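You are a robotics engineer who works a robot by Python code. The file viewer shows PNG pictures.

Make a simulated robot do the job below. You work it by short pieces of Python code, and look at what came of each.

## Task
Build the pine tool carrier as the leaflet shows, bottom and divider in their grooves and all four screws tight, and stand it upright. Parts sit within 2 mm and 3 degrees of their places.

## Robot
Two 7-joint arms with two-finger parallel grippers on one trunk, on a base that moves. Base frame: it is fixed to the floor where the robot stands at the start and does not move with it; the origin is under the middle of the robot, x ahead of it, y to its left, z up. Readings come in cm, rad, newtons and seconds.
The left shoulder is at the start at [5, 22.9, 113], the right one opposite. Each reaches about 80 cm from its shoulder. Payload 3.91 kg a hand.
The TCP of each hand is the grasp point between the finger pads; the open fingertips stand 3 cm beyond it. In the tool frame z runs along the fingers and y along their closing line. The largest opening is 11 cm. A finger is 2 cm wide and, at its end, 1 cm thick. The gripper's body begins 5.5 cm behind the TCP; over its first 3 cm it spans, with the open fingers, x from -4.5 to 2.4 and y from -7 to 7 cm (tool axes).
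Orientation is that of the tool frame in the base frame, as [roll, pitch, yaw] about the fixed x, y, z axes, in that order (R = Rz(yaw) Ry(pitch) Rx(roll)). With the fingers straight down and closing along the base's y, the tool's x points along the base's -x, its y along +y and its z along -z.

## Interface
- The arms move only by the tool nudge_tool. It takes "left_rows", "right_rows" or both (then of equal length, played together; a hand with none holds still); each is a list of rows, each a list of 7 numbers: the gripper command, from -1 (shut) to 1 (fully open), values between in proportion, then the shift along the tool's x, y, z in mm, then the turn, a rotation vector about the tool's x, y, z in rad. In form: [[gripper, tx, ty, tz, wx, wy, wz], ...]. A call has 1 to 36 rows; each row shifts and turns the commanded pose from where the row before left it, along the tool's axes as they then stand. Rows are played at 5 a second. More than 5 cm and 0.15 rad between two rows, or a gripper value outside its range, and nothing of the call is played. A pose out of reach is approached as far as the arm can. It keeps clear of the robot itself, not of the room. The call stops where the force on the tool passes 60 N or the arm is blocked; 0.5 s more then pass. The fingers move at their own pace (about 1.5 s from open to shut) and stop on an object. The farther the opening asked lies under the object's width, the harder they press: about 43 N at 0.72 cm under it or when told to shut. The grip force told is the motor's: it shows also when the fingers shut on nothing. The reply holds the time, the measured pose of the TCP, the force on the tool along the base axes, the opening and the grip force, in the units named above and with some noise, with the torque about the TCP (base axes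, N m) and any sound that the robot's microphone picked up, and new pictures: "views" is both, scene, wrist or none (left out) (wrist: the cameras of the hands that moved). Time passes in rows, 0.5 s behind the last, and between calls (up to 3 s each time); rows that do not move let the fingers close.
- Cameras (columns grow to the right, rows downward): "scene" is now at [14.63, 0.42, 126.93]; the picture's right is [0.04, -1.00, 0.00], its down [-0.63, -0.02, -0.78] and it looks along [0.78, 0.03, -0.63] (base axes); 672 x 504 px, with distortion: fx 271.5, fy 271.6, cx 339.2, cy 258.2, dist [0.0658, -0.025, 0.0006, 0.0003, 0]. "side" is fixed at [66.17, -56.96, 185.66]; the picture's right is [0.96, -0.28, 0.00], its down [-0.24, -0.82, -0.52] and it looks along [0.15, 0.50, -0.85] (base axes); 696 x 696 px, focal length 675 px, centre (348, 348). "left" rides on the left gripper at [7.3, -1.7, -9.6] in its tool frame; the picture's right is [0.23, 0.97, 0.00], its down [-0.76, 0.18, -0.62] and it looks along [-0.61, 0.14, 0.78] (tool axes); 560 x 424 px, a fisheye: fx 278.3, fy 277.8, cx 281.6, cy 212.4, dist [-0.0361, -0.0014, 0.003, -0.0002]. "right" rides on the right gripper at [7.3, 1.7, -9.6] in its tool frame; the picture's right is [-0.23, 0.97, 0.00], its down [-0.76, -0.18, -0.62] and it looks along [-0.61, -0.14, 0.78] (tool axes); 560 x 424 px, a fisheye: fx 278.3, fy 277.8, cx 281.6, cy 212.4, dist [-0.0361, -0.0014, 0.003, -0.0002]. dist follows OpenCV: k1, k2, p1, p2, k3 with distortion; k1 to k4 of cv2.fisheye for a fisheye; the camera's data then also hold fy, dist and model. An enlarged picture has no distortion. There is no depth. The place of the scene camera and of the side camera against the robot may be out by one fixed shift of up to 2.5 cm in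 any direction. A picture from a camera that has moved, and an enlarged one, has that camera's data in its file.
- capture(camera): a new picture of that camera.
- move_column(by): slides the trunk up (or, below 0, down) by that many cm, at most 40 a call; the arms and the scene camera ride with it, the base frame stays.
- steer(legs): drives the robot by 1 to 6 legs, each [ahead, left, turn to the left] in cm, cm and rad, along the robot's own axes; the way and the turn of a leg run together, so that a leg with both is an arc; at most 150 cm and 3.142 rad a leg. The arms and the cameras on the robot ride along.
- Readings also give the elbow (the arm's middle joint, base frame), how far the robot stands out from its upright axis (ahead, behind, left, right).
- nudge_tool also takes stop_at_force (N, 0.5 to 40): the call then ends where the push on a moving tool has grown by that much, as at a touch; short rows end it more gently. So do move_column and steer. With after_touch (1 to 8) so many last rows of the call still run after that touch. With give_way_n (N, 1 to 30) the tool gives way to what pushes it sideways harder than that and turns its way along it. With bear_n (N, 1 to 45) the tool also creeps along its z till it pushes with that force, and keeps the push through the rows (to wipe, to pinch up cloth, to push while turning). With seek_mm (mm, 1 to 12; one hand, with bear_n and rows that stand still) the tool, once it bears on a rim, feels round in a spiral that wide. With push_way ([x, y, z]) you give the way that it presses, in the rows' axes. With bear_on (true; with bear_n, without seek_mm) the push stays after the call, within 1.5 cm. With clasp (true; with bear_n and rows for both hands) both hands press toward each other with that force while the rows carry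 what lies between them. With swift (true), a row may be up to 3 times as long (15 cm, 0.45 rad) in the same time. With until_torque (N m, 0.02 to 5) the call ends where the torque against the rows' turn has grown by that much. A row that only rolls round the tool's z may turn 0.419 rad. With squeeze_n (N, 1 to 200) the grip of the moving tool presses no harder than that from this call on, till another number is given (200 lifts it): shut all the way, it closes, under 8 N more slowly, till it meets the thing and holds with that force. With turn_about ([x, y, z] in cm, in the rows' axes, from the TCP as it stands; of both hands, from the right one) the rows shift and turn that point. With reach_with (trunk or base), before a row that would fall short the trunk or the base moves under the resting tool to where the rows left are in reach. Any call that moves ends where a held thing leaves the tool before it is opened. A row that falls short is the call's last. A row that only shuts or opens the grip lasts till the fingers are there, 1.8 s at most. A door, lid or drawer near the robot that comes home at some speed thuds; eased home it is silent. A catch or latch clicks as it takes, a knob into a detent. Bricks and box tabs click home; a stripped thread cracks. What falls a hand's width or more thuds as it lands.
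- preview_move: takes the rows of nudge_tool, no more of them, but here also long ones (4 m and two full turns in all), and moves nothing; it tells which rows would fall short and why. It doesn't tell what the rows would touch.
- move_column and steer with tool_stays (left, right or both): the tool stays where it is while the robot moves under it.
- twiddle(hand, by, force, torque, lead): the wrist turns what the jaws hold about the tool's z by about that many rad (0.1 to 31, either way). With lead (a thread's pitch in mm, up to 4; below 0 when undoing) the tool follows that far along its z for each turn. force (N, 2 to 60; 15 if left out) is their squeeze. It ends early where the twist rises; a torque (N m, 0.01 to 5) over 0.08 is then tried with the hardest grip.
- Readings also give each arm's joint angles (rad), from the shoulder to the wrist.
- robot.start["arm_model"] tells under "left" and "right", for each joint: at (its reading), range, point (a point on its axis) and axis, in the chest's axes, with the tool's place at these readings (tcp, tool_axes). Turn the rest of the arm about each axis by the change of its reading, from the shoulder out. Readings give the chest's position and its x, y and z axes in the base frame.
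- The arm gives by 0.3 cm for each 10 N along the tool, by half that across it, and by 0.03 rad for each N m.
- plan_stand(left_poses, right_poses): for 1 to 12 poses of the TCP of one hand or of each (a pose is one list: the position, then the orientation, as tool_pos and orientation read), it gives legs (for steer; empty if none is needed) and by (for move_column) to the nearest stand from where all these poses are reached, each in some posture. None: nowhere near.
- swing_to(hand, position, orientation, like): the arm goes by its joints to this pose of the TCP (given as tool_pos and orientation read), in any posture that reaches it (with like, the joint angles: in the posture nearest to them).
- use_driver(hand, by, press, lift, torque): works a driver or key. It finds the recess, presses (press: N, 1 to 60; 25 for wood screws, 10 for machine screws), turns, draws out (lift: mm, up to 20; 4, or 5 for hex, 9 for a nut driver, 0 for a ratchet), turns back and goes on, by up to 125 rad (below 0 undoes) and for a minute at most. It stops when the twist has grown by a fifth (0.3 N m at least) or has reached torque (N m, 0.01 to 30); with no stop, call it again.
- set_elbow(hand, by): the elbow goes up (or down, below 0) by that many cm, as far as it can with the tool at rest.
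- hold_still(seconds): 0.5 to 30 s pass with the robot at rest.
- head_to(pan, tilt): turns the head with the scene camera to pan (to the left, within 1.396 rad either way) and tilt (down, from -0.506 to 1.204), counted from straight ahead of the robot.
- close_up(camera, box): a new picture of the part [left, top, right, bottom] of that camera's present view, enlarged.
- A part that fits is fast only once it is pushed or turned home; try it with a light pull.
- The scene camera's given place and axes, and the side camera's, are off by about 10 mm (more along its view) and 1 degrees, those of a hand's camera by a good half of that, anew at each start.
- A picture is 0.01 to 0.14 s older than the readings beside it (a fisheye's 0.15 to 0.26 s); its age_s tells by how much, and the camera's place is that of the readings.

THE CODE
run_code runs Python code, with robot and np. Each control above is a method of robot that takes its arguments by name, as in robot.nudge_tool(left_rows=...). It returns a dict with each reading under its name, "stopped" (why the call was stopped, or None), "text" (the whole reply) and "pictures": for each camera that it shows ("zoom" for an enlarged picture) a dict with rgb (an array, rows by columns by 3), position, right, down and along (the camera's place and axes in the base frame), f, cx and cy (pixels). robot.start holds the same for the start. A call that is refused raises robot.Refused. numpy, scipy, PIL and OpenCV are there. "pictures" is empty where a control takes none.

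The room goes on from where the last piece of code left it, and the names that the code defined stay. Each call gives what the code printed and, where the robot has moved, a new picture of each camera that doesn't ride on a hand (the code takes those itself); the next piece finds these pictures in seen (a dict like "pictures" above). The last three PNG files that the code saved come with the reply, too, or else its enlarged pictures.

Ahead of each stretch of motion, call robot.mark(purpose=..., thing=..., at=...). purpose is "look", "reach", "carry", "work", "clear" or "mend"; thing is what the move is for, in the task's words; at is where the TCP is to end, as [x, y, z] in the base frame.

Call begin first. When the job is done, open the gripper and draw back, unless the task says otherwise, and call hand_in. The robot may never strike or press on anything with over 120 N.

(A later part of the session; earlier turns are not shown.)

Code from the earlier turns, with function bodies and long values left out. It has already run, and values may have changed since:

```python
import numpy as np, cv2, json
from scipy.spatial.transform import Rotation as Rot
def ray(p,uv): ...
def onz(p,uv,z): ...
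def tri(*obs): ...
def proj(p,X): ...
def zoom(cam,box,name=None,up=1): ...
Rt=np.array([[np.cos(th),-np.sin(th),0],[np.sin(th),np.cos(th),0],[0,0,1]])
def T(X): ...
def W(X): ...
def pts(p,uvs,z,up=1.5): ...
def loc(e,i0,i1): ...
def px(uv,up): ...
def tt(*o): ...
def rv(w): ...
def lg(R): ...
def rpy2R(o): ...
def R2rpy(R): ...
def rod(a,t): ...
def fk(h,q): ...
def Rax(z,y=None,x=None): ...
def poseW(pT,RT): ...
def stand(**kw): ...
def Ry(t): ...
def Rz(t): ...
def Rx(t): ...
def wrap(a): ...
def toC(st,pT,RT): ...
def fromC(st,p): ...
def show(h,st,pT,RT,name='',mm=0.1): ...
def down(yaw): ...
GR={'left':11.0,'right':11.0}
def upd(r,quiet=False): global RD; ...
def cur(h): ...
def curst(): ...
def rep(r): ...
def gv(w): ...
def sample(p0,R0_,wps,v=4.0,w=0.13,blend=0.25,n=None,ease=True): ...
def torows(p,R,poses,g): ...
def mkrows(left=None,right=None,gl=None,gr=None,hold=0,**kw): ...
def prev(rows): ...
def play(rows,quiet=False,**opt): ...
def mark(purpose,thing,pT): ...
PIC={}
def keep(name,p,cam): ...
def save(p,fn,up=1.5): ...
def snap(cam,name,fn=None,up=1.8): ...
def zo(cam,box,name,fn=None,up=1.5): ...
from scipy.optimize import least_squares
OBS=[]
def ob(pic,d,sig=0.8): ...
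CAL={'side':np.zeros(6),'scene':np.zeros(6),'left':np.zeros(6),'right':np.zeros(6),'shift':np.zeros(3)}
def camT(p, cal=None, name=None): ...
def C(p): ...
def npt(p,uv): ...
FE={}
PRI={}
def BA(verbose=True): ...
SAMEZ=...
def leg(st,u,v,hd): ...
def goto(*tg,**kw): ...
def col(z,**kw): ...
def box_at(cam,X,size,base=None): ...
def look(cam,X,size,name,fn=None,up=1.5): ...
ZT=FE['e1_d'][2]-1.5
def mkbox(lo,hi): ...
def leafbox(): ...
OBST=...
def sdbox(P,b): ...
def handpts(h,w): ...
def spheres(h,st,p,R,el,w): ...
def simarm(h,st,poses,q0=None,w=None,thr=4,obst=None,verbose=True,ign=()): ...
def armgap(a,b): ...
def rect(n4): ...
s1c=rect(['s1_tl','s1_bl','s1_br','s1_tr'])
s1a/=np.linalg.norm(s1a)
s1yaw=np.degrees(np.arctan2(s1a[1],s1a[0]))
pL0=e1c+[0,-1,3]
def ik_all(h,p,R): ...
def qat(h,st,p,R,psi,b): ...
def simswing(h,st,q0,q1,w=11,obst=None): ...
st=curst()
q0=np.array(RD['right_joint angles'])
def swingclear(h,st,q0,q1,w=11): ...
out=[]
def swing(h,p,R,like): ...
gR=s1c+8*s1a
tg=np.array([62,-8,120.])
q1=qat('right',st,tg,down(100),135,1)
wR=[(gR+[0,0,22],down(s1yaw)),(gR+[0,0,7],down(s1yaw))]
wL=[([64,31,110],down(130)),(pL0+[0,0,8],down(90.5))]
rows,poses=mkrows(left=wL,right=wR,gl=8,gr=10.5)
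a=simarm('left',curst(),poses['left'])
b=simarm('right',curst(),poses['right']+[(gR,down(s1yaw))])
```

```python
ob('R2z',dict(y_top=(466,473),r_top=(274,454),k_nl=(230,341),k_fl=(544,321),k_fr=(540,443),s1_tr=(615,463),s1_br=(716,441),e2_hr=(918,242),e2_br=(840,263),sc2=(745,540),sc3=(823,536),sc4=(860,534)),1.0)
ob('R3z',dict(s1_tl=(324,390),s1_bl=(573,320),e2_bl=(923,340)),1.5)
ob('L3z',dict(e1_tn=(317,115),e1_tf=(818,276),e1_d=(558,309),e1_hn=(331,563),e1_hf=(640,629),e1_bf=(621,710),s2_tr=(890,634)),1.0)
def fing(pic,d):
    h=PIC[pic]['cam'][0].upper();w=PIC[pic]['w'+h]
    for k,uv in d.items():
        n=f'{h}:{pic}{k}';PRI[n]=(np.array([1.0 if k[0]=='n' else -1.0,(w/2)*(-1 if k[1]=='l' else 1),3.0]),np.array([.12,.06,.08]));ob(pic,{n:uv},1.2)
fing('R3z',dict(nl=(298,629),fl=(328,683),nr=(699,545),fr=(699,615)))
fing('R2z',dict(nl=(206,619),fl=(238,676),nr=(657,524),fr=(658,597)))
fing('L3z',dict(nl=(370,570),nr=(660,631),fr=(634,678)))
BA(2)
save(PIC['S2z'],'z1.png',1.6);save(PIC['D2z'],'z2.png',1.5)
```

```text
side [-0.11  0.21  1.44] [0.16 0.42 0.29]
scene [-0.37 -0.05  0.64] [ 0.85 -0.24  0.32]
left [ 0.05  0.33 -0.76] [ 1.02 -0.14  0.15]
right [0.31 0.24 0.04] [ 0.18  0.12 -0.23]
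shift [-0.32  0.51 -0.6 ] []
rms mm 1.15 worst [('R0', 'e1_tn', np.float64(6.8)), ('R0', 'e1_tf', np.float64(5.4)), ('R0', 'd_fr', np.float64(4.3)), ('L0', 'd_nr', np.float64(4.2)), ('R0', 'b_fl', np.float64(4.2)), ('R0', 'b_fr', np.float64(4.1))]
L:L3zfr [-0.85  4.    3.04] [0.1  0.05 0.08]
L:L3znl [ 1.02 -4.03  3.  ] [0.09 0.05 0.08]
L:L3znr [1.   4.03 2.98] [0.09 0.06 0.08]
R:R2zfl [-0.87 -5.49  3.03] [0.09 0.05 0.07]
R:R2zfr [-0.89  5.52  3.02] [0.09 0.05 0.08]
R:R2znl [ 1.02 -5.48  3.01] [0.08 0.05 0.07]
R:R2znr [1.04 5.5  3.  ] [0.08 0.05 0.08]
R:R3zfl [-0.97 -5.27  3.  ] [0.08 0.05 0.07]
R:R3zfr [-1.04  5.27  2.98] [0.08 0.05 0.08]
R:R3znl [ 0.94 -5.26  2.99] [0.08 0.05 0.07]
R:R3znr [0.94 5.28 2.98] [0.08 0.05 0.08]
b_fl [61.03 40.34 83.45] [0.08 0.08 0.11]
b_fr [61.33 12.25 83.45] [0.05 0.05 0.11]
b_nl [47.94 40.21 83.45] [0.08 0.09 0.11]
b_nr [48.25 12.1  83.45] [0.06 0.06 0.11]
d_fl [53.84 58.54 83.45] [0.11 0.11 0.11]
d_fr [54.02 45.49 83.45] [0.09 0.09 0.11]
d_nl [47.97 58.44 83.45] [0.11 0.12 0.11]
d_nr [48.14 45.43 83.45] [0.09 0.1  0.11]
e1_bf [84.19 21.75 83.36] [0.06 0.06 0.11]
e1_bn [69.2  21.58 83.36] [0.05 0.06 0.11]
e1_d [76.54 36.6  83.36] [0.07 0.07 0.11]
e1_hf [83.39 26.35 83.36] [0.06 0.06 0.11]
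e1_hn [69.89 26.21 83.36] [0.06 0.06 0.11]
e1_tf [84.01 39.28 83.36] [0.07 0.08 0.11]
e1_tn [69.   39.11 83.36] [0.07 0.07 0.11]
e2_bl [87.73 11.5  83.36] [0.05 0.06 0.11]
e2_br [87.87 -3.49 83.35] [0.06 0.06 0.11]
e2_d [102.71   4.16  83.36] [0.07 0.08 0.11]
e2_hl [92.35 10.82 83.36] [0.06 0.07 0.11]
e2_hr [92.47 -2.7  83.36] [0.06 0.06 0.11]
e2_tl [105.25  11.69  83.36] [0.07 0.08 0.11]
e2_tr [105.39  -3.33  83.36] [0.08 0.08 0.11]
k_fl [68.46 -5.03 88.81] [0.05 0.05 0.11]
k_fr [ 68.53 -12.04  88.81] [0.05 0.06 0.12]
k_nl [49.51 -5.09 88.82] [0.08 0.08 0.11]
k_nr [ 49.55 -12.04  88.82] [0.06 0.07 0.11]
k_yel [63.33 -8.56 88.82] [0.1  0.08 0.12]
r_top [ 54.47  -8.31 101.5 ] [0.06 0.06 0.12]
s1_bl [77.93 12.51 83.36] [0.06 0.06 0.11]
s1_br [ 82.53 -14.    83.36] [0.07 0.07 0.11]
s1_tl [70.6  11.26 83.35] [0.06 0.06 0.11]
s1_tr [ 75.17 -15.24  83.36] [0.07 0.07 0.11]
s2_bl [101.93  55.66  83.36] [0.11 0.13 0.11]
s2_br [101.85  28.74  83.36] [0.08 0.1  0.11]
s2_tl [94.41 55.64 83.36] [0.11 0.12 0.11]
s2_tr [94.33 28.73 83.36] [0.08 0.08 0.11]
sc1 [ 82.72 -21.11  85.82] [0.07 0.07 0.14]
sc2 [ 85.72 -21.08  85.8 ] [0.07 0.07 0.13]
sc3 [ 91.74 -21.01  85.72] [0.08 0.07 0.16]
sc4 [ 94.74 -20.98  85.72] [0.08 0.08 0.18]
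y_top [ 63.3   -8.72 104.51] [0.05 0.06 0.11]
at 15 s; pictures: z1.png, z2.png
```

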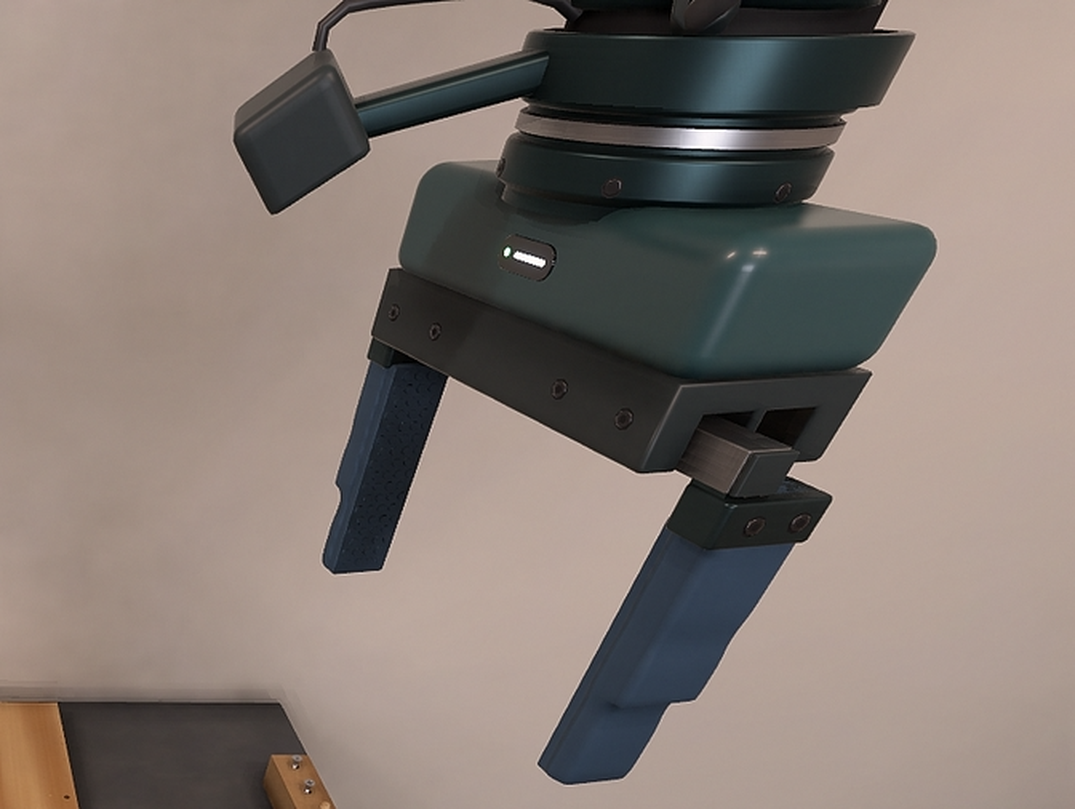

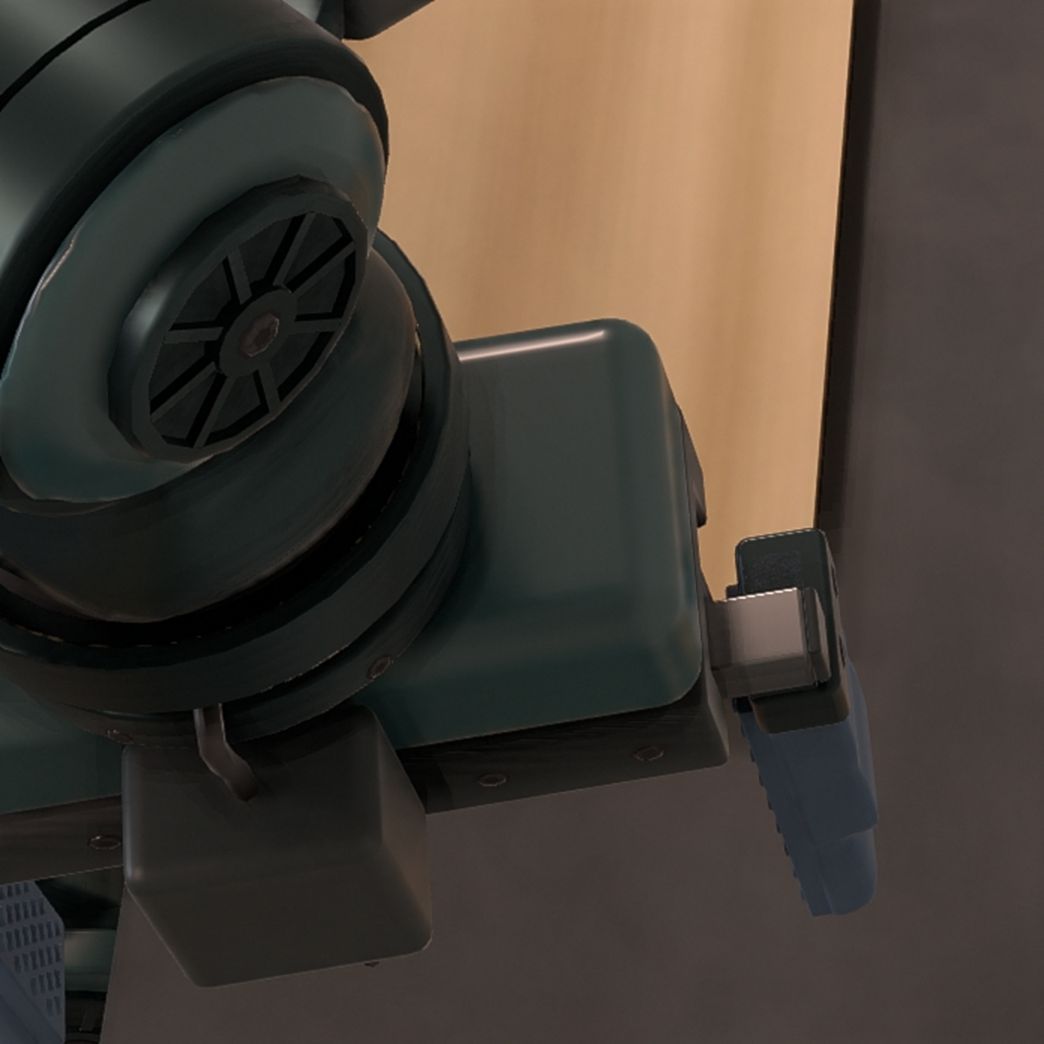

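```python
for n,p in PIC.items(): p['stand']=0 if p['t']<3 else 1
STAND=[1]
SE={0:np.zeros(3),1:np.zeros(3)}
_keep=keep
def keep(name,p,cam):
    p=_keep(name,p,cam);p['stand']=STAND[0];return p
def standT(s,se=None):
    e=(se or SE).get(s,np.zeros(3));R=Rz(e[2]);c=np.array([65,5,0.]);return R,c-R@c+np.array([e[0],e[1],0])
def camT(p,cal=None,se=None):
    cal=cal or CAL
    if '_R' not in p: p['_R']=Rt.T@Rot.from_matrix(np.stack([p['right'],p['down'],p['along']],1)).as_matrix()
    Rc=p['_R'];o=T(p['position']);c=cal[p['cam']];o=o+Rc@c[:3]
    if p['cam'] in('scene','side'): o=o+cal['shift']
    R=Rc@rod(c[3:]/(np.linalg.norm(c[3:])+1e-12),np.linalg.norm(c[3:]))
    if p['cam']!='side':
        Rs,ts=standT(p['stand'],se);o=Rs@o+ts;R=Rs@R
    return o,R
SESIG=[0.5,0.5,0.008]
def BA(verbose=True):
    names=sorted(set(o[1] for o in OBS));cnt={f:sum(o[1]==f for o in OBS) for f in names}
    names=[f for f in names if cnt[f]>1 or f in PRI];obs=[o for o in OBS if o[1] in names]
    for f in names:
        if f not in FE:
            if f in PRI: FE[f]=np.array(PRI[f][0],float)
            else: FE[f]=tri(*[(C(o[0]),o[2]) for o in obs if o[1]==f])[0]
    pics=sorted(set(o[0] for o in obs));sts=sorted(set(PIC[n]['stand'] for n in pics)-{1});n0=27+3*len(sts)
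    ds=np.array([npt(PIC[o[0]],o[2]) for o in obs]);ix={f:n0+3*i for i,f in enumerate(names)}
    fi=np.array([names.index(o[1]) for o in obs]);pi=np.array([pics.index(o[0]) for o in obs]);tool=[i for i,o in enumerate(obs) if o[1][1]==':']
    sp=np.array([o[3]/PIC[o[0]]['f'] for o in obs]);fl=np.array([0.015 if (PIC[o[0]]['cam']=='side' and o[1][1]!=':') or (o[1][1]==':' and PIC[o[0]]['cam'][0].upper()==o[1][0]) else 0.04 for o in obs])
    def un(x): return {'side':x[:6],'scene':x[6:12],'left':x[12:18],'right':x[18:24],'shift':x[24:27]},{**{s:x[27+3*i:30+3*i] for i,s in enumerate(sts)},1:np.zeros(3)}
    def res(x,raw=False):
        cal,se=un(x);cs=[camT(PIC[n],cal,se) for n in pics];O=np.array([c[0] for c in cs])[pi];RR=np.array([c[1] for c in cs])[pi]
        X=x[n0:].reshape(-1,3)[fi].copy()
        for i in tool:
            p=PIC[obs[i][0]];hp=p[obs[i][1][0]];Rs,ts=standT(p['stand'],se);X[i]=Rs@(hp[0]+hp[1]@X[i])+ts
        c=np.einsum('nji,nj->ni',RR,X-O);dist=np.linalg.norm(c,axis=1);e=c-ds*dist[:,None]
        if raw: return np.linalg.norm(e,axis=1)
        r=[(e/np.hypot(sp*dist,fl)[:,None]).ravel()]
        sg=np.array([.7,.7,1.2,.015,.015,.015]*2+[.4,.4,.6,.009,.009,.009]*2+[.7]*3+SESIG*len(sts));r.append(x[:n0]/sg)
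        for f in names:
            if f in PRI: r.append((x[ix[f]:ix[f]+3]-PRI[f][0])/PRI[f][1])
        for grp in SAMEZ:
            z=np.array([x[ix[f]+2] for f in grp if f in ix])
            if len(z)>1: r.append((z-z.mean())/0.02)
        return np.concatenate(r)
    x0=np.concatenate([CAL[k] for k in('side','scene','left','right','shift')]+[SE.get(s,np.zeros(3)) for s in sts]+[FE[f] for f in names])
    s=least_squares(res,x0,loss='soft_l1',f_scale=2,x_scale='jac',max_nfev=30);cal,se=un(s.x);CAL.update({k:v.copy() for k,v in cal.items()});SE.update({k:v.copy() for k,v in se.items()})
    for f in names: FE[f]=s.x[ix[f]:ix[f]+3].copy()
    sd=np.sqrt(np.diag(np.linalg.pinv(s.jac.T@s.jac)));rw=res(s.x,True)
    if verbose:
        for k in CAL: print(k,CAL[k][:3],np.degrees(CAL[k][3:]))
        print({k:(np.round(v[:2],2).tolist(),round(float(np.degrees(v[2])),2)) for k,v in SE.items()})
        print('cost',round(s.cost,1),'rms mm',round(10*np.sqrt(np.mean(np.square(rw))),2),'worst',[(obs[i][0],obs[i][1],round(float(10*rw[i]),1)) for i in np.argsort(rw)[::-1][:8]])
    if verbose==2:
        for f in names: print(f,FE[f],sd[ix[f]:ix[f]+3])
for i,y in enumerate([-4.4,-2.6,2.6,4.4]):
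    for hh in 'RL': PRI[f'{hh}:scr{i}']=(np.array([2.4,y,-7.3]),np.array([.5,.5,.5]))
ob('S2z',{'R:scr3':(394,313),'R:scr2':(435,331),'R:scr1':(560,389),'R:scr0':(624,419),'R:R2znr':(334,573),'R:R2zfr':(383,569),'R:R2znl':(539,764)})
ob('R3z',{'R:scr0':(52,930),'R:scr1':(209,908),'R:scr2':(660,847),'R:scr3':(883,817)},1.5)
SESIG=[1e-3,1e-3,1e-5];BA(1)
SESIG=[0.5,0.5,0.008];BA(1)
for f in ['e1_d','s1_tl','y_top','R:scr0','R:scr1','R:scr2','R:scr3']: print(f,FE[f])
```

```text
side [-0.07  0.2   1.45] [0.16 0.4  0.31]
scene [-0.41 -0.09  0.65] [ 0.82 -0.22  0.32]
left [ 0.05  0.33 -0.79] [ 0.99 -0.13  0.16]
right [0.31 0.24 0.03] [ 0.15  0.14 -0.22]
shift [-0.33  0.49 -0.57] []
{0: ([0.0, -0.0], -0.0), 1: ([0.0, 0.0], 0.0)}
cost 40.8 rms mm 1.12 worst [('R0', 'e1_tn', 6.8), ('R0', 'e1_tf', 5.4), ('R0', 'd_fr', 4.3), ('R0', 'b_fl', 4.2), ('L0', 'd_nr', 4.2), ('R0', 'b_fr', 4.1), ('L0', 'b_nr', 3.4), ('R0', 'd_nr', 3.3)]
side [0.02 0.07 1.61] [0.17 0.4  0.31]
scene [-0.59 -0.12  0.76] [ 0.82 -0.23  0.31]
left [ 0.05  0.34 -0.78] [ 1.01 -0.14  0.16]
right [0.3  0.24 0.03] [ 0.15  0.15 -0.23]
shift [-0.42  0.3  -0.52] []
{0: ([0.06, -0.02], -0.02), 1: ([0.0, 0.0], 0.0)}
cost 40.5 rms mm 1.02 worst [('R0', 'e1_tn', 6.1), ('R0', 'e1_tf', 4.7), ('L0', 'd_nr', 3.8), ('R0', 'd_fr', 3.6), ('R0', 'b_fr', 3.6), ('R0', 'b_fl', 3.6), ('L0', 'b_nr', 3.3), ('R0', 'd_nr', 3.0)]
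e1_d [76.54 36.6  83.4 ]
s1_tl [70.6  11.27 83.39]
y_top [ 63.31  -8.72 104.55]
R:scr0 [ 2.36 -4.53 -6.37]
R:scr1 [ 2.37 -2.48 -6.37]
R:scr2 [ 2.44  2.47 -6.42]
R:scr3 [ 2.45  4.49 -6.41]
at 15 s; pictures: none, as the robot has not moved
```

```python
OBS[:]=[o for o in OBS if o[0] not in('R0','L0')]
SESIG=[0.06,0.06,0.001];BA(1)
ZT=FE['e1_d'][2]-1.5;print('table',ZT)
OBST.update({'table':mkbox([46.3,-25.2,ZT-3],[108.3,97,ZT]),'block':mkbox([49.5,-12.1,ZT],[68.55,-5.03,ZT+7]),'red':mkbox([52.9,-9.9,ZT+7],[56.1,-6.7,101.6]),'yel':mkbox([61.3,-10.8,ZT+9],[65.3,-6.6,104.6]),'rack':mkbox([78.2,-22.8,ZT],[96.3,-19.3,ZT+4.5]),'bottom':mkbox([48,12.1,ZT],[61.35,40.3,ZT+1.62])})
s1c=rect(['s1_tl','s1_bl','s1_br','s1_tr']);s1a=(FE['s1_tl']+FE['s1_bl']-FE['s1_tr']-FE['s1_br']);s1a[2]=0;s1a/=np.linalg.norm(s1a);s1yaw=np.degrees(np.arctan2(s1a[1],s1a[0]));print(s1c,s1yaw)
gR=s1c+7.5*s1a;gR[2]=ZT+3.25
rows,poses=mkrows(right=[(gR,down(s1yaw))],v=1.5)
simarm('right',curst(),poses['right'])
mark('reach','first side panel',gR)
r=play(rows,stop_at_force=8)
```

```text
side [-0.12  0.2   1.45] [0.16 0.4  0.29]
scene [-0.39 -0.07  0.6 ] [ 0.82 -0.24  0.31]
left [ 0.04  0.35 -0.77] [ 1.04 -0.1   0.13]
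right [0.3  0.23 0.03] [ 0.14  0.16 -0.24]
shift [-0.27  0.5  -0.58] []
{0: ([-0.0, 0.01], -0.01), 1: ([0.0, 0.0], 0.0)}
cost 38.9 rms mm 0.56 worst [('R1z', 's1_tr', 2.8), ('L1z', 'e1_tf', 1.9), ('R1z', 'y_top', 1.7), ('ZC3', 'e2_br', 1.5), ('ZC3', 'k_fl', 1.4), ('L1z', 'd_fl', 1.4), ('L1z', 's1_bl', 1.3), ('R1z', 'e1_bn', 1.3)]
table 81.89724016120414
[76.56 -1.36 83.39] 99.82227975933992
right n 7 end q [ 1.56 -0.04 -2.27  0.94 -1.12  1.02 -0.9 ] el [ 57. -12. 119.] psi 137 min margin 0.29 maxstep 0.03 {('table', 'finger'): (0.2, 6), ('yel', 'forearm'): (2.4, 6)}
t 18.5 stopped: stopped in row 6 (right hand): the force on the tool changed by as much as was asked; the commanded pose now lies on the row's line, as far along as the tool got | stand [ 20.9   7.9  -0.2 121.2]
 L p[76.81 29.16 94.06] z[-0.004, 0.002, -1.0] x[-0.013, 1.0, 0.002] w8.01 g0.1 F[-0.22  0.04  0.4 ] M[-0.    0.01  0.  ]
    q[ 1.38  0.6  -1.52  1.27  1.44 -1.48 -0.87] el[ 53.  46. 116.]
 R p[75.31  6.29 86.48] z[0.008, 0.0, -1.0] x[-0.171, 0.985, -0.001] w10.53 g0.5 F[1.  0.5 1.7] M[ 0.01 -0.09 -0.02]
    q[ 1.56 -0.02 -2.21  0.96 -1.18  1.05 -0.87] el[ 57. -13. 120.]
  > right joints allow a turn about the tool's z of: [4.014, -2.094]
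  > stopped in row 6 (right hand): the force on the tool changed by as much as was asked; the commanded pose now lies on the row's line, as far along as the tool got
at 19 s; pictures: scene, side
```

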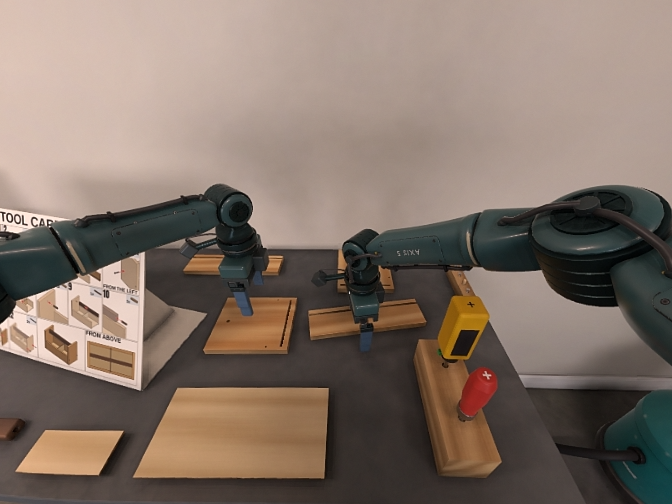

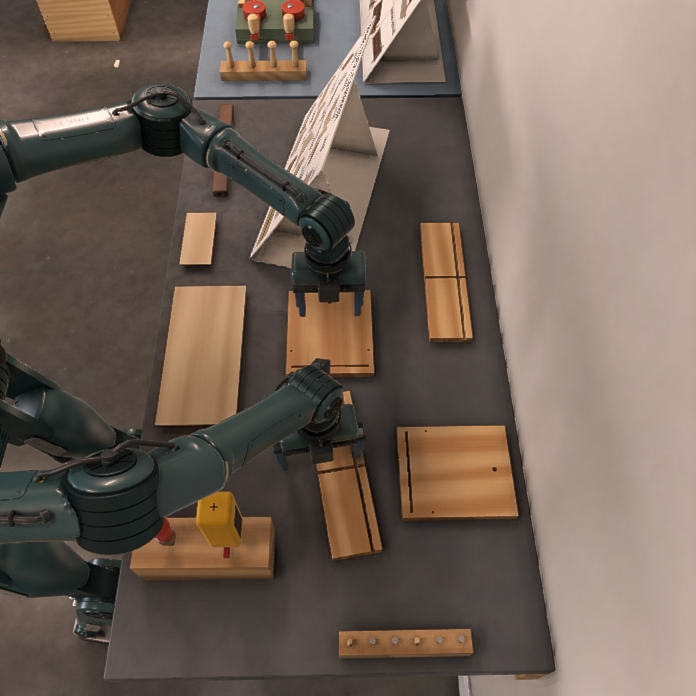

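```python
zo('scene',[295,275,445,365],'S3a','z1.png',1.6)
zo('side',[240,380,430,570],'D3a','z2.png',1.5)
zo('right',[110,20,450,290],'R4z','z3.png',1.8)
```

```text
at 19 s; pictures: z1.png, z2.png, z3.png
```

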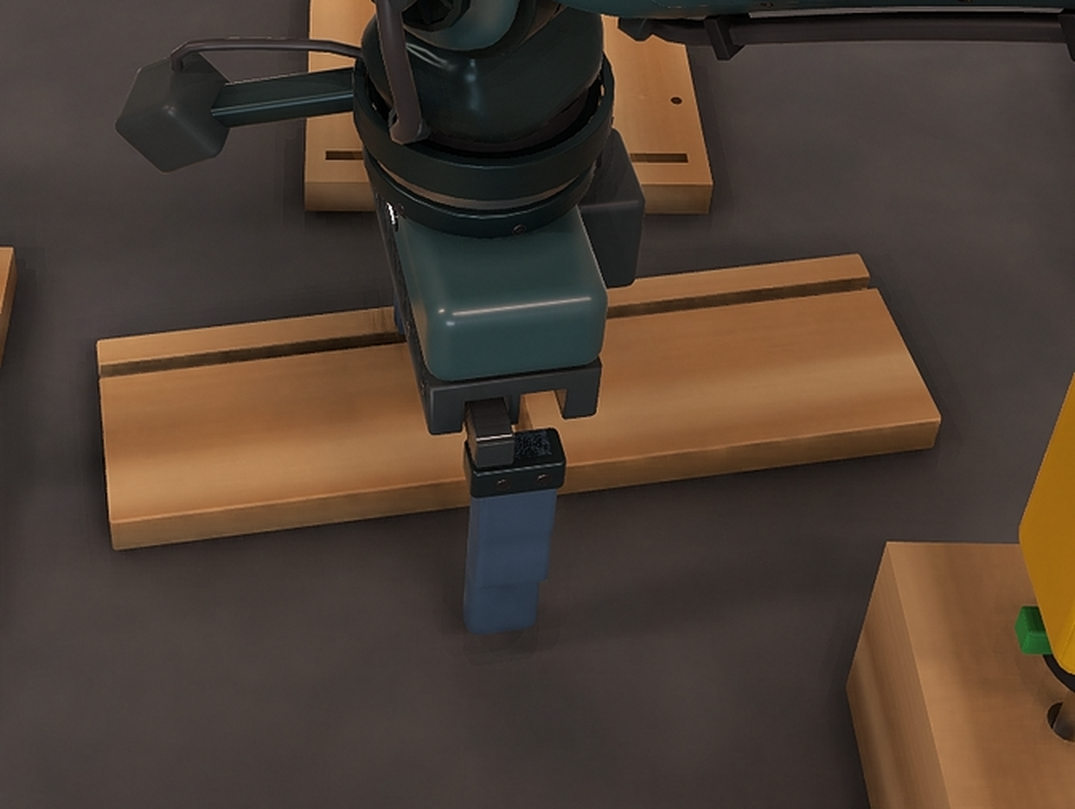

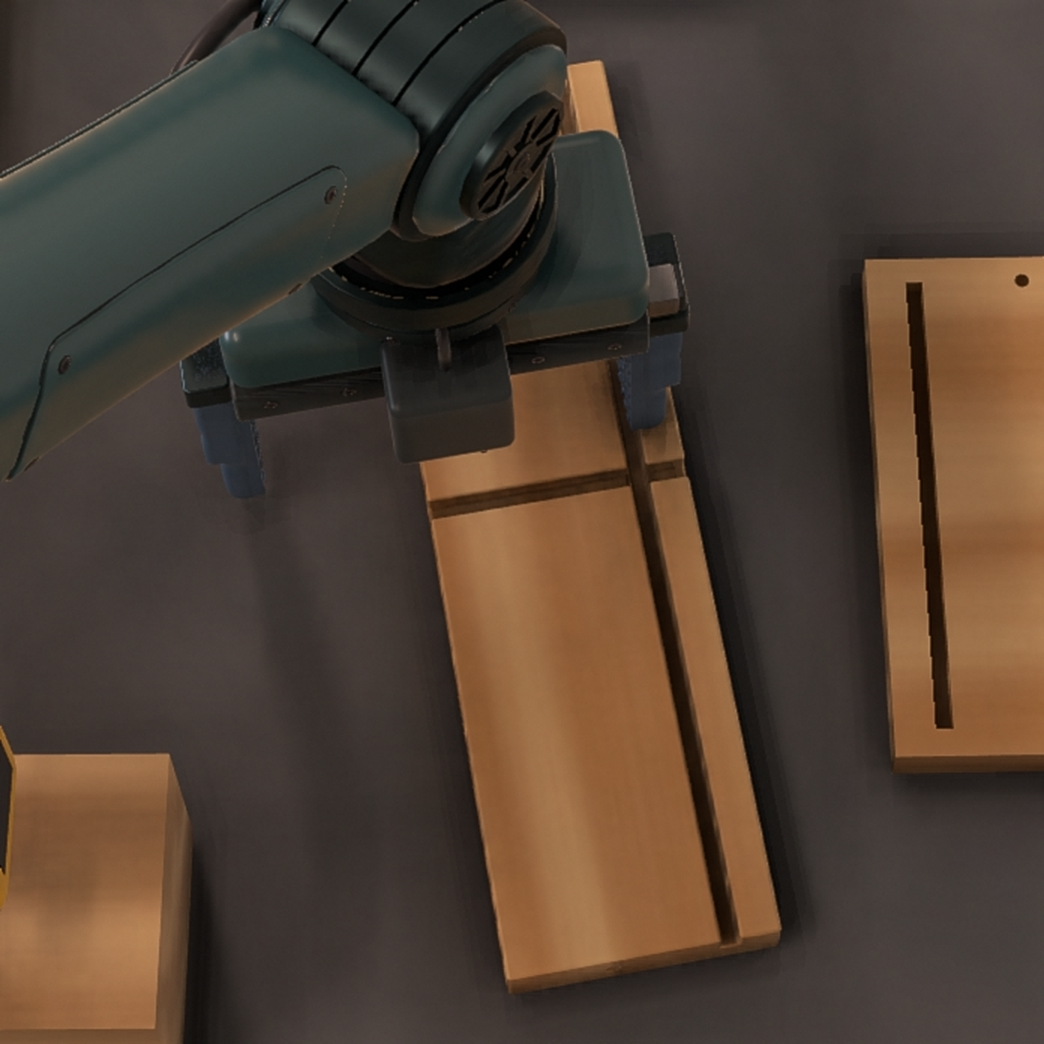

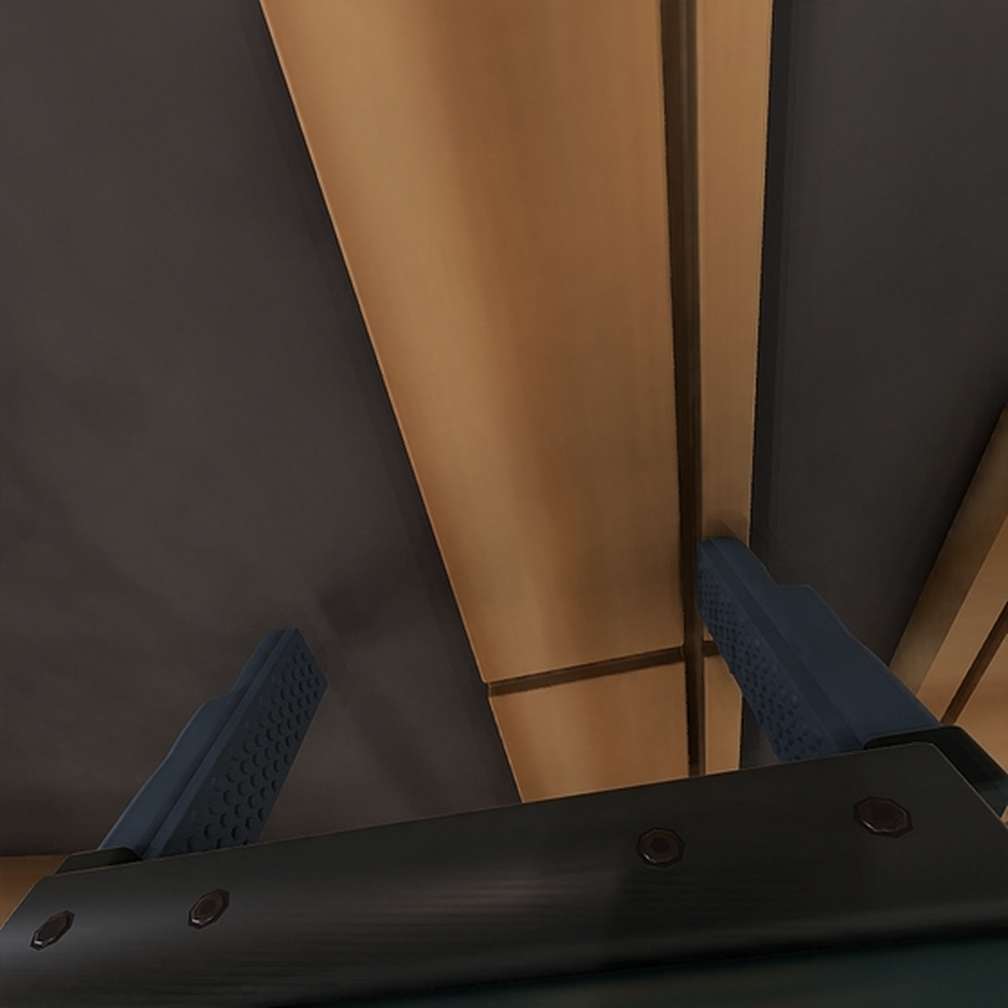

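```python
def oz(pic,uv,z): return onz(C(pic),px(uv,PIC[pic].get('up',1)),z)
def t3(*o):
    X,r=tri(*[(C(p),px(uv,PIC[p].get('up',1))) for p,uv in o]);return X,r
z=ZT+1.5
a=np.array([oz('S3a',uv,z) for uv in [(110,521),(97,340),(859,254),(941,418)]]);print(a)
b=np.array([oz('D3a',uv,z) for uv in [(602,61),(781,932),(506,981)]]);print(b)
s1c=a.mean(0);s1a=a[0]+a[1]-a[2]-a[3];s1a/=np.linalg.norm(s1a);s1yaw=np.degrees(np.arctan2(s1a[1],s1a[0]));print(s1c,s1yaw)
gR=s1c+6*s1a;gR[2]=ZT+3.25
p,R=cur('right')
rows,poses=mkrows(right=[(p+[0,0,2],R),(gR+[0,0,3.2],down(s1yaw)),(gR+[0,0,1.7],down(s1yaw))],v=2,gr=11)
b_=simarm('right',curst(),poses['right']+[(gR,down(s1yaw))]);a_=simarm('left',curst(),[cur('left')]*len(b_));print(armgap(a_,b_),gR)
```

```text
[[72.72 16.99 83.4 ]
 [79.99 18.25 83.4 ]
 [84.54 -8.22 83.4 ]
 [77.3  -9.5  83.4 ]]
[[79.99 18.22 83.4 ]
 [84.56 -8.26 83.4 ]
 [77.18 -9.51 83.4 ]]
[78.64  4.38 83.4 ] 99.77776482032964
right n 8 end q [ 1.4  -0.25 -2.19  0.49 -1.12  1.17 -1.06] el [ 55.  -6. 115.] psi 132 min margin 0.15 maxstep 0.13 {('table', 'finger'): (0.2, 7), ('yel', 'forearm'): (3.4, 0)}
left n 8 end q [ 1.38  0.59 -1.52  1.26  1.44 -1.48 -0.88] el [ 52.  46. 116.] psi 88 min margin 0.53 maxstep 0.01 {('leaf', 'cam'): (3.6, 7)}
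(3.5, 'body', 'cam') [77.62 10.29 85.15]
at 19 s; pictures: none, as the robot has not moved
```

```python
gR=s1c+5.5*s1a;gR[2]=ZT+3.25
rows,poses=mkrows(right=[(p+[0,0,1.8],R),(gR+[0,0,3.1],down(s1yaw)),(gR,down(s1yaw))],v=1.2,gr=11)
prev(rows)
mark('mend','first side panel',gR)
r=play(rows,stop_at_force=8)
zo('right',[110,20,450,290],'R5z','z3.png',1.5)
```

```text
preview: every row is in reach
t 22.3 stopped: None | stand [ 20.9   7.9  -0.2 121.2]
 L p[76.85 29.16 94.03] z[-0.005, 0.002, -1.0] x[-0.013, 1.0, 0.002] w8.01 g0.1 F[-0.22  0.77 -0.2 ] M[0.   0.02 0.  ]
    q[ 1.38  0.6  -1.52  1.27  1.44 -1.48 -0.87] el[ 53.  46. 116.]
 R p[77.64  9.51 84.92] z[-0.002, 0.001, -1.0] x[-0.172, 0.985, 0.001] w10.98 g0.1 F[-0.06  0.19  0.4 ] M[0.   0.02 0.  ]
    q[ 1.41 -0.21 -2.16  0.53 -1.15  1.16 -1.05] el[ 55.  -7. 115.]
  > right joints allow a turn about the tool's z of: [4.014, -1.92]
at 22 s; pictures: scene, side, z3.png
```

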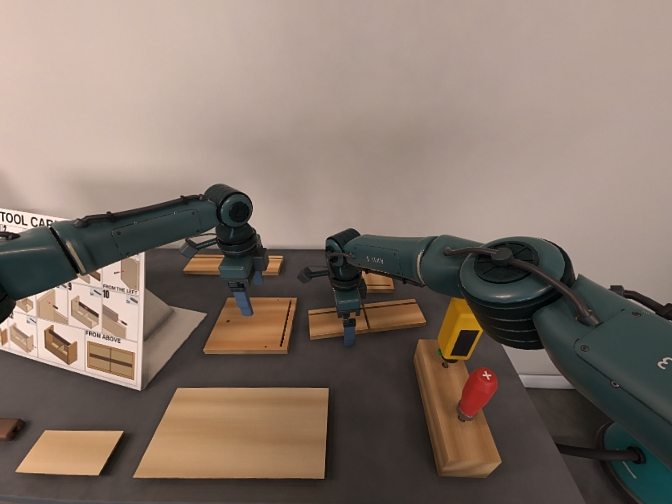

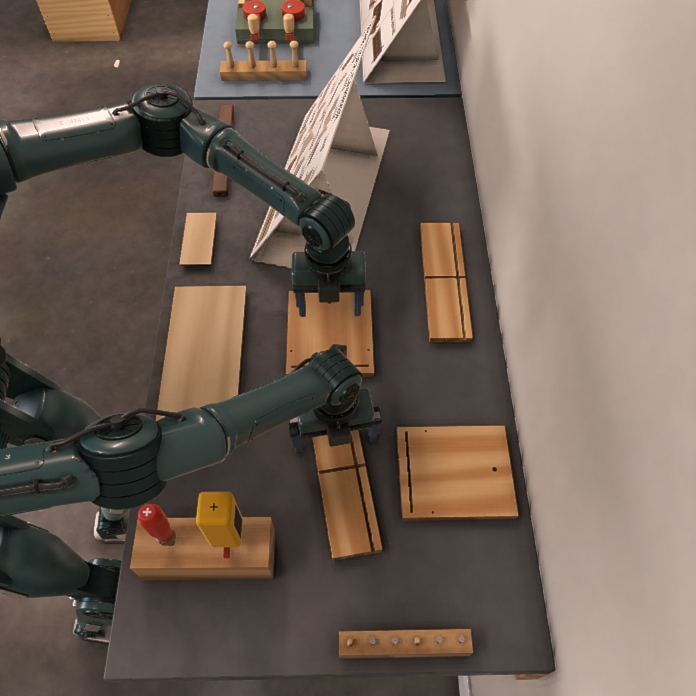

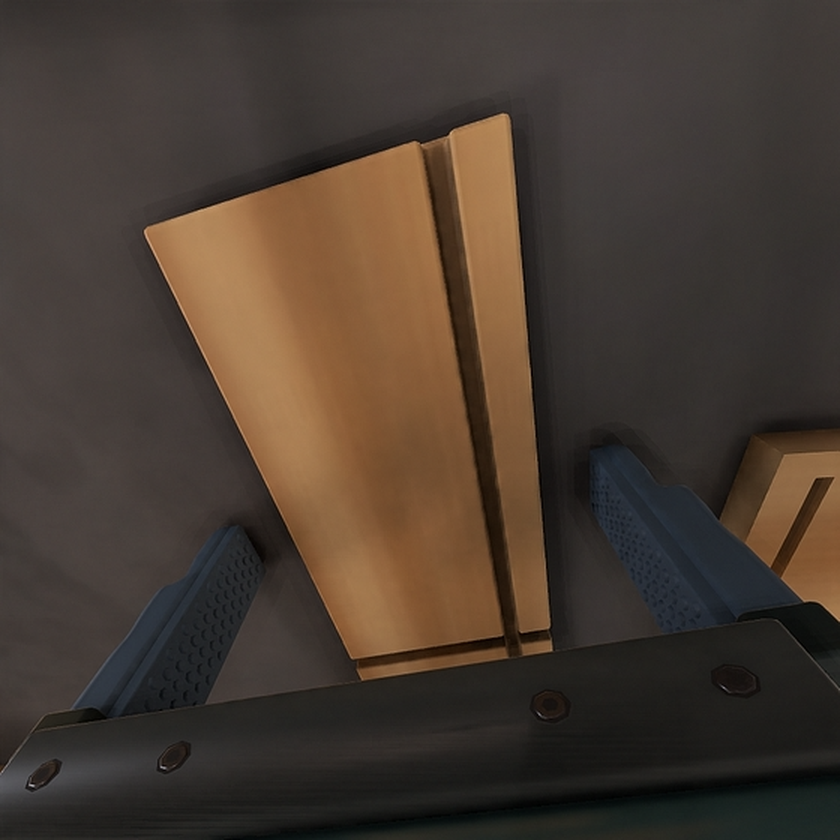

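```python
def grip(h,w,dz=0,**kw):
    rows=[[gv(w),0,0,dz*10,0,0,0]]+([[gv(w),0,0,0,0,0,0]]*5 if dz else [])
    r=robot.nudge_tool(**{h+'_rows':rows},**kw);GR[h]=w;return upd(r)
mark('reach','first side panel',gR)
grip('right',0,dz=-0.15)
def chain(h,st,start,wps,q0=None,w=None,**kw):
    ps=sample(start[0],start[1],wps);o=simarm(h,st,ps,q0=q0,w=w,**kw);return o,ps[-1],o[-1][0]
st=curst()
e1c=rect(['e1_tn','e1_tf','e1_bf','e1_bn']);e1a=FE['e1_tn']+FE['e1_tf']-FE['e1_bf']-FE['e1_bn'];e1a/=np.linalg.norm(e1a);e1yaw=np.degrees(np.arctan2(e1a[1],e1a[0]));print(e1c,e1yaw)
p,R=cur('right')
parkR=(np.array([60,-24,116.]),down(70))
oR,eR,qR=chain('right',st,cur('right'),[(p+[0,0,6],R),([74,6,110],R),parkR],w=7.5)
zc=ZT+4.5
oL,eL,qL=chain('left',st,cur('left'),[(e1c+[0,-1,3],down(e1yaw)),([75,22,zc],down(110)),([74.5,10,zc],down(160)),([71,3.6,zc],down(180.5)),([50.5,3.5,zc],down(180.5))],w=8)
print(armgap(oL,[oR[-1]]*len(oL)))
# handover frame: side along u, rolled 45 deg
def hand_over(c,roll=45,yaw=0):
    Rr=Rz(np.radians(yaw))@Rx(np.radians(roll))@down(0)
    return np.array(c,float),Rr
for c,roll,yaw in [((58,8,108),45,0),((58,10,104),45,0),((60,12,106),45,20)]:
    pr,Rr=hand_over(c,roll,yaw)
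    # side in R tool frame: centre x=-5.5, mid-plane z=+2.4; top edge at y=-3.75
    zl=Rr[:,1];Rl=Rax(zl,x=-Rr[:,0]);pl=pr+Rr@np.array([-7.0,-3.75+2.9,2.45])
    print(np.round(Rr[:,2],2),np.round(zl,2),pl)
    o1,_,q1=chain('right',st,eR,[(pr,Rr)],q0=qR,w=7.5)
    o2,_,q2=chain('left',st,eL,[([50.5,8,95],down(180)),(pl-10*zl,Rl),(pl,Rl)],q0=qL,w=4)
    print(armgap([o1[-1]],[o2[-1]]))
```

```text
t 23.6 stopped: None | stand [ 20.9   7.9  -0.2 121.2]
 L p[76.85 29.15 94.03] z[-0.005, 0.002, -1.0] x[-0.013, 1.0, 0.002] w8.01 g0.0 F[ 0.28 -0.23  0.1 ] M[0.01 0.01 0.02]
    q[ 1.38  0.6  -1.52  1.27  1.44 -1.48 -0.87] el[ 53.  46. 116.]
 R p[77.6   9.39 85.3 ] z[-0.005, 0.0, -1.0] x[-0.168, 0.986, 0.001] w7.48 g42.7 F[ 0.29  0.08 -0.8 ] M[0.02 0.03 0.04]
    q[ 1.42 -0.21 -2.16  0.54 -1.15  1.17 -1.04] el[ 55.  -7. 116.]
  > right joints allow a turn about the tool's z of: [4.014, -1.92]
[76.6  30.43 83.39] 90.62891365186454
right n 18 end q [ 2.42  1.12 -2.14  1.93 -1.18  1.66 -0.5 ] el [ 36. -42. 132.] psi 89 min margin 0.21 maxstep 0.13 {('table', 'finger'): (1.1, 0), ('yel', 'forearm'): (3.7, 0)}
left n 22 end q [ 1.13  0.15 -1.69  1.85  1.1  -1.52  1.75] el [ 54.  33. 108.] psi 95 min margin 0.44 maxstep 0.18 {('leaf', 'cam'): (3.6, 0), ('table', 'finger'): (1.5, 21), ('block', 'finger'): (2.6, 19), ('block', 'body'): (3.7, 18), ('yel', 'body'): (3.2, 18), ('yel', 'wrist'): (3.9, 17), ('bottom', 'finger'): (3.5, 17), ('red', 'body'): (3.2, 18)}
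(20.1, 'wrist', 'finger')
[ 0.    0.71 -0.71] [ 0.   -0.71 -0.71] [ 51.    10.33 106.87]
right n 14 end q [ 2.12  0.6  -2.18  2.11 -0.81  0.4   0.92] el [ 49. -31. 134.] psi 128 min margin 0.36 maxstep 0.14 {('yel', 'finger'): (2.2, 7)}
left n 14 end q [ 1.13  0.83 -1.14  2.39  1.51 -1.06  1.47] el [ 46.  52. 112.] psi 80 min margin 0.10 maxstep 0.14 {('table', 'finger'): (2.2, 0), ('red', 'body'): (3.6, 0)}
(1.2, 'body', 'body')
[ 0.    0.71 -0.71] [ 0.   -0.71 -0.71] [ 51.    12.33 102.87]
right n 14 end q [ 2.03  0.5  -2.21  2.08 -0.92  0.29  0.99] el [ 51. -29. 132.] psi 131 min margin 0.35 maxstep 0.16 {('yel', 'finger'): (0.3, 7), ('yel', 'body'): (3.1, 10)}
left n 14 end q [ 1.1   0.95 -1.27  2.4   1.48 -0.93  1.35] el [ 44.  55. 113.] psi 83 min margin 0.08 maxstep 0.15 {('table', 'finger'): (2.2, 0), ('red', 'body'): (3.6, 0)}
(1.2, 'body', 'body')
[-0.24  0.66 -0.71] [ 0.24 -0.66 -0.71] [ 52.62  11.8  104.87]
right n 12 end q [ 1.89  0.44 -2.03  1.78 -0.58  0.71  0.42] el [ 53. -27. 129.] psi 124 min margin 0.36 maxstep 0.12 {('yel', 'finger'): (1.9, 5)}
left n 15 end q [ 1.09  0.89 -1.21  2.5   1.12 -1.04  1.92] el [ 45.  54. 112.] psi 82 min margin -0.08 maxstep 0.16 {('table', 'finger'): (2.1, 0), ('red', 'body'): (3.6, 0)}
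(1.2, 'body', 'body')
at 24 s; pictures: scene, side
```

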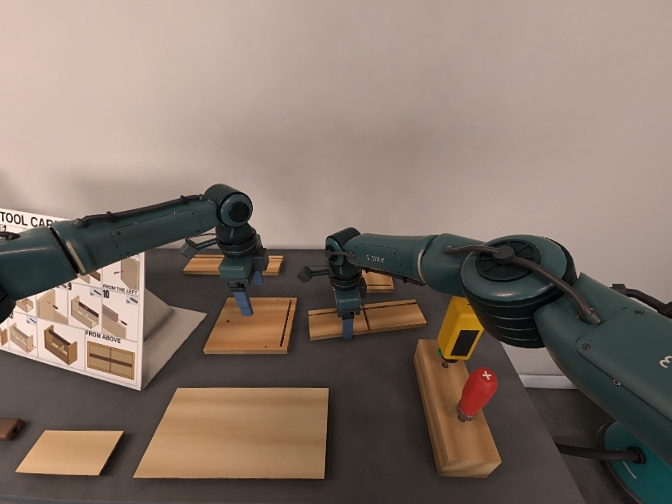

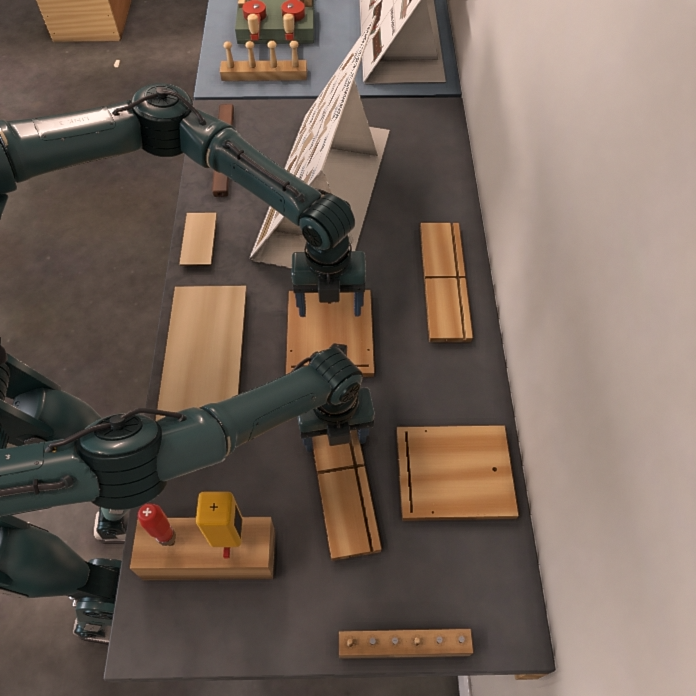

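```python
p,R=cur('right')
parkR=(np.array([66,-13,118.]),down(55))
pL0=e1c+[0,-1.0,3]
rows,poses=mkrows(right=[(p+[-0.3,0,5],R,2.5),([74,6,113],R),parkR],left=[(pL0+[0,0,1.2],down(e1yaw))])
a=simarm('left',curst(),poses['left']);b=simarm('right',curst(),poses['right']);print(armgap(a,b))
prev(rows)
mark('carry','first side panel',parkR[0])
r=play(rows)
zo('left',[110,20,450,290],'L4z','z3.png',1.5)
```

```text
left n 17 end q [ 1.26  0.56 -1.52  1.19  1.37 -1.37 -0.91] el [ 52.  46. 113.] psi 88 min margin 0.53 maxstep 0.01 {('leaf', 'cam'): (3.6, 2), ('table', 'finger'): (2.7, 16)}
right n 17 end q [ 2.3   0.72 -2.06  1.7  -1.04  1.54 -0.12] el [ 45. -34. 137.] psi 114 min margin 0.21 maxstep 0.12 {('table', 'finger'): (0.9, 0), ('yel', 'forearm'): (3.5, 0)}
(3.7, 'wrist', 'cam')
preview: every row is in reach
t 27.5 stopped: None | stand [ 20.9   7.9  -0.2 121.2]
 L p[76.53 29.29 87.55] z[-0.004, 0.002, -1.0] x[-0.013, 1.0, 0.002] w8.01 g0.1 F[-0.11 -0.34 -0.6 ] M[0.   0.   0.03]
    q[ 1.27  0.57 -1.54  1.2   1.38 -1.36 -0.9 ] el[ 52.  45. 113.]
 R p[ 66.18 -12.93 117.93] z[-0.0, 0.0, -1.0] x[0.575, 0.818, -0.0] w7.48 g43.1 F[-0.25 -0.59 -1.6 ] M[ 0.08 -0.07 -0.01]
    q[ 2.32  0.7  -2.1   1.69 -1.02  1.52 -0.14] el[ 44. -34. 137.]
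  > left joints allow a turn about the tool's z of: [2.094, -4.014]
  > right joints allow a turn about the tool's z of: [3.316, -2.967]
at 27 s; pictures: scene, side, z3.png
```

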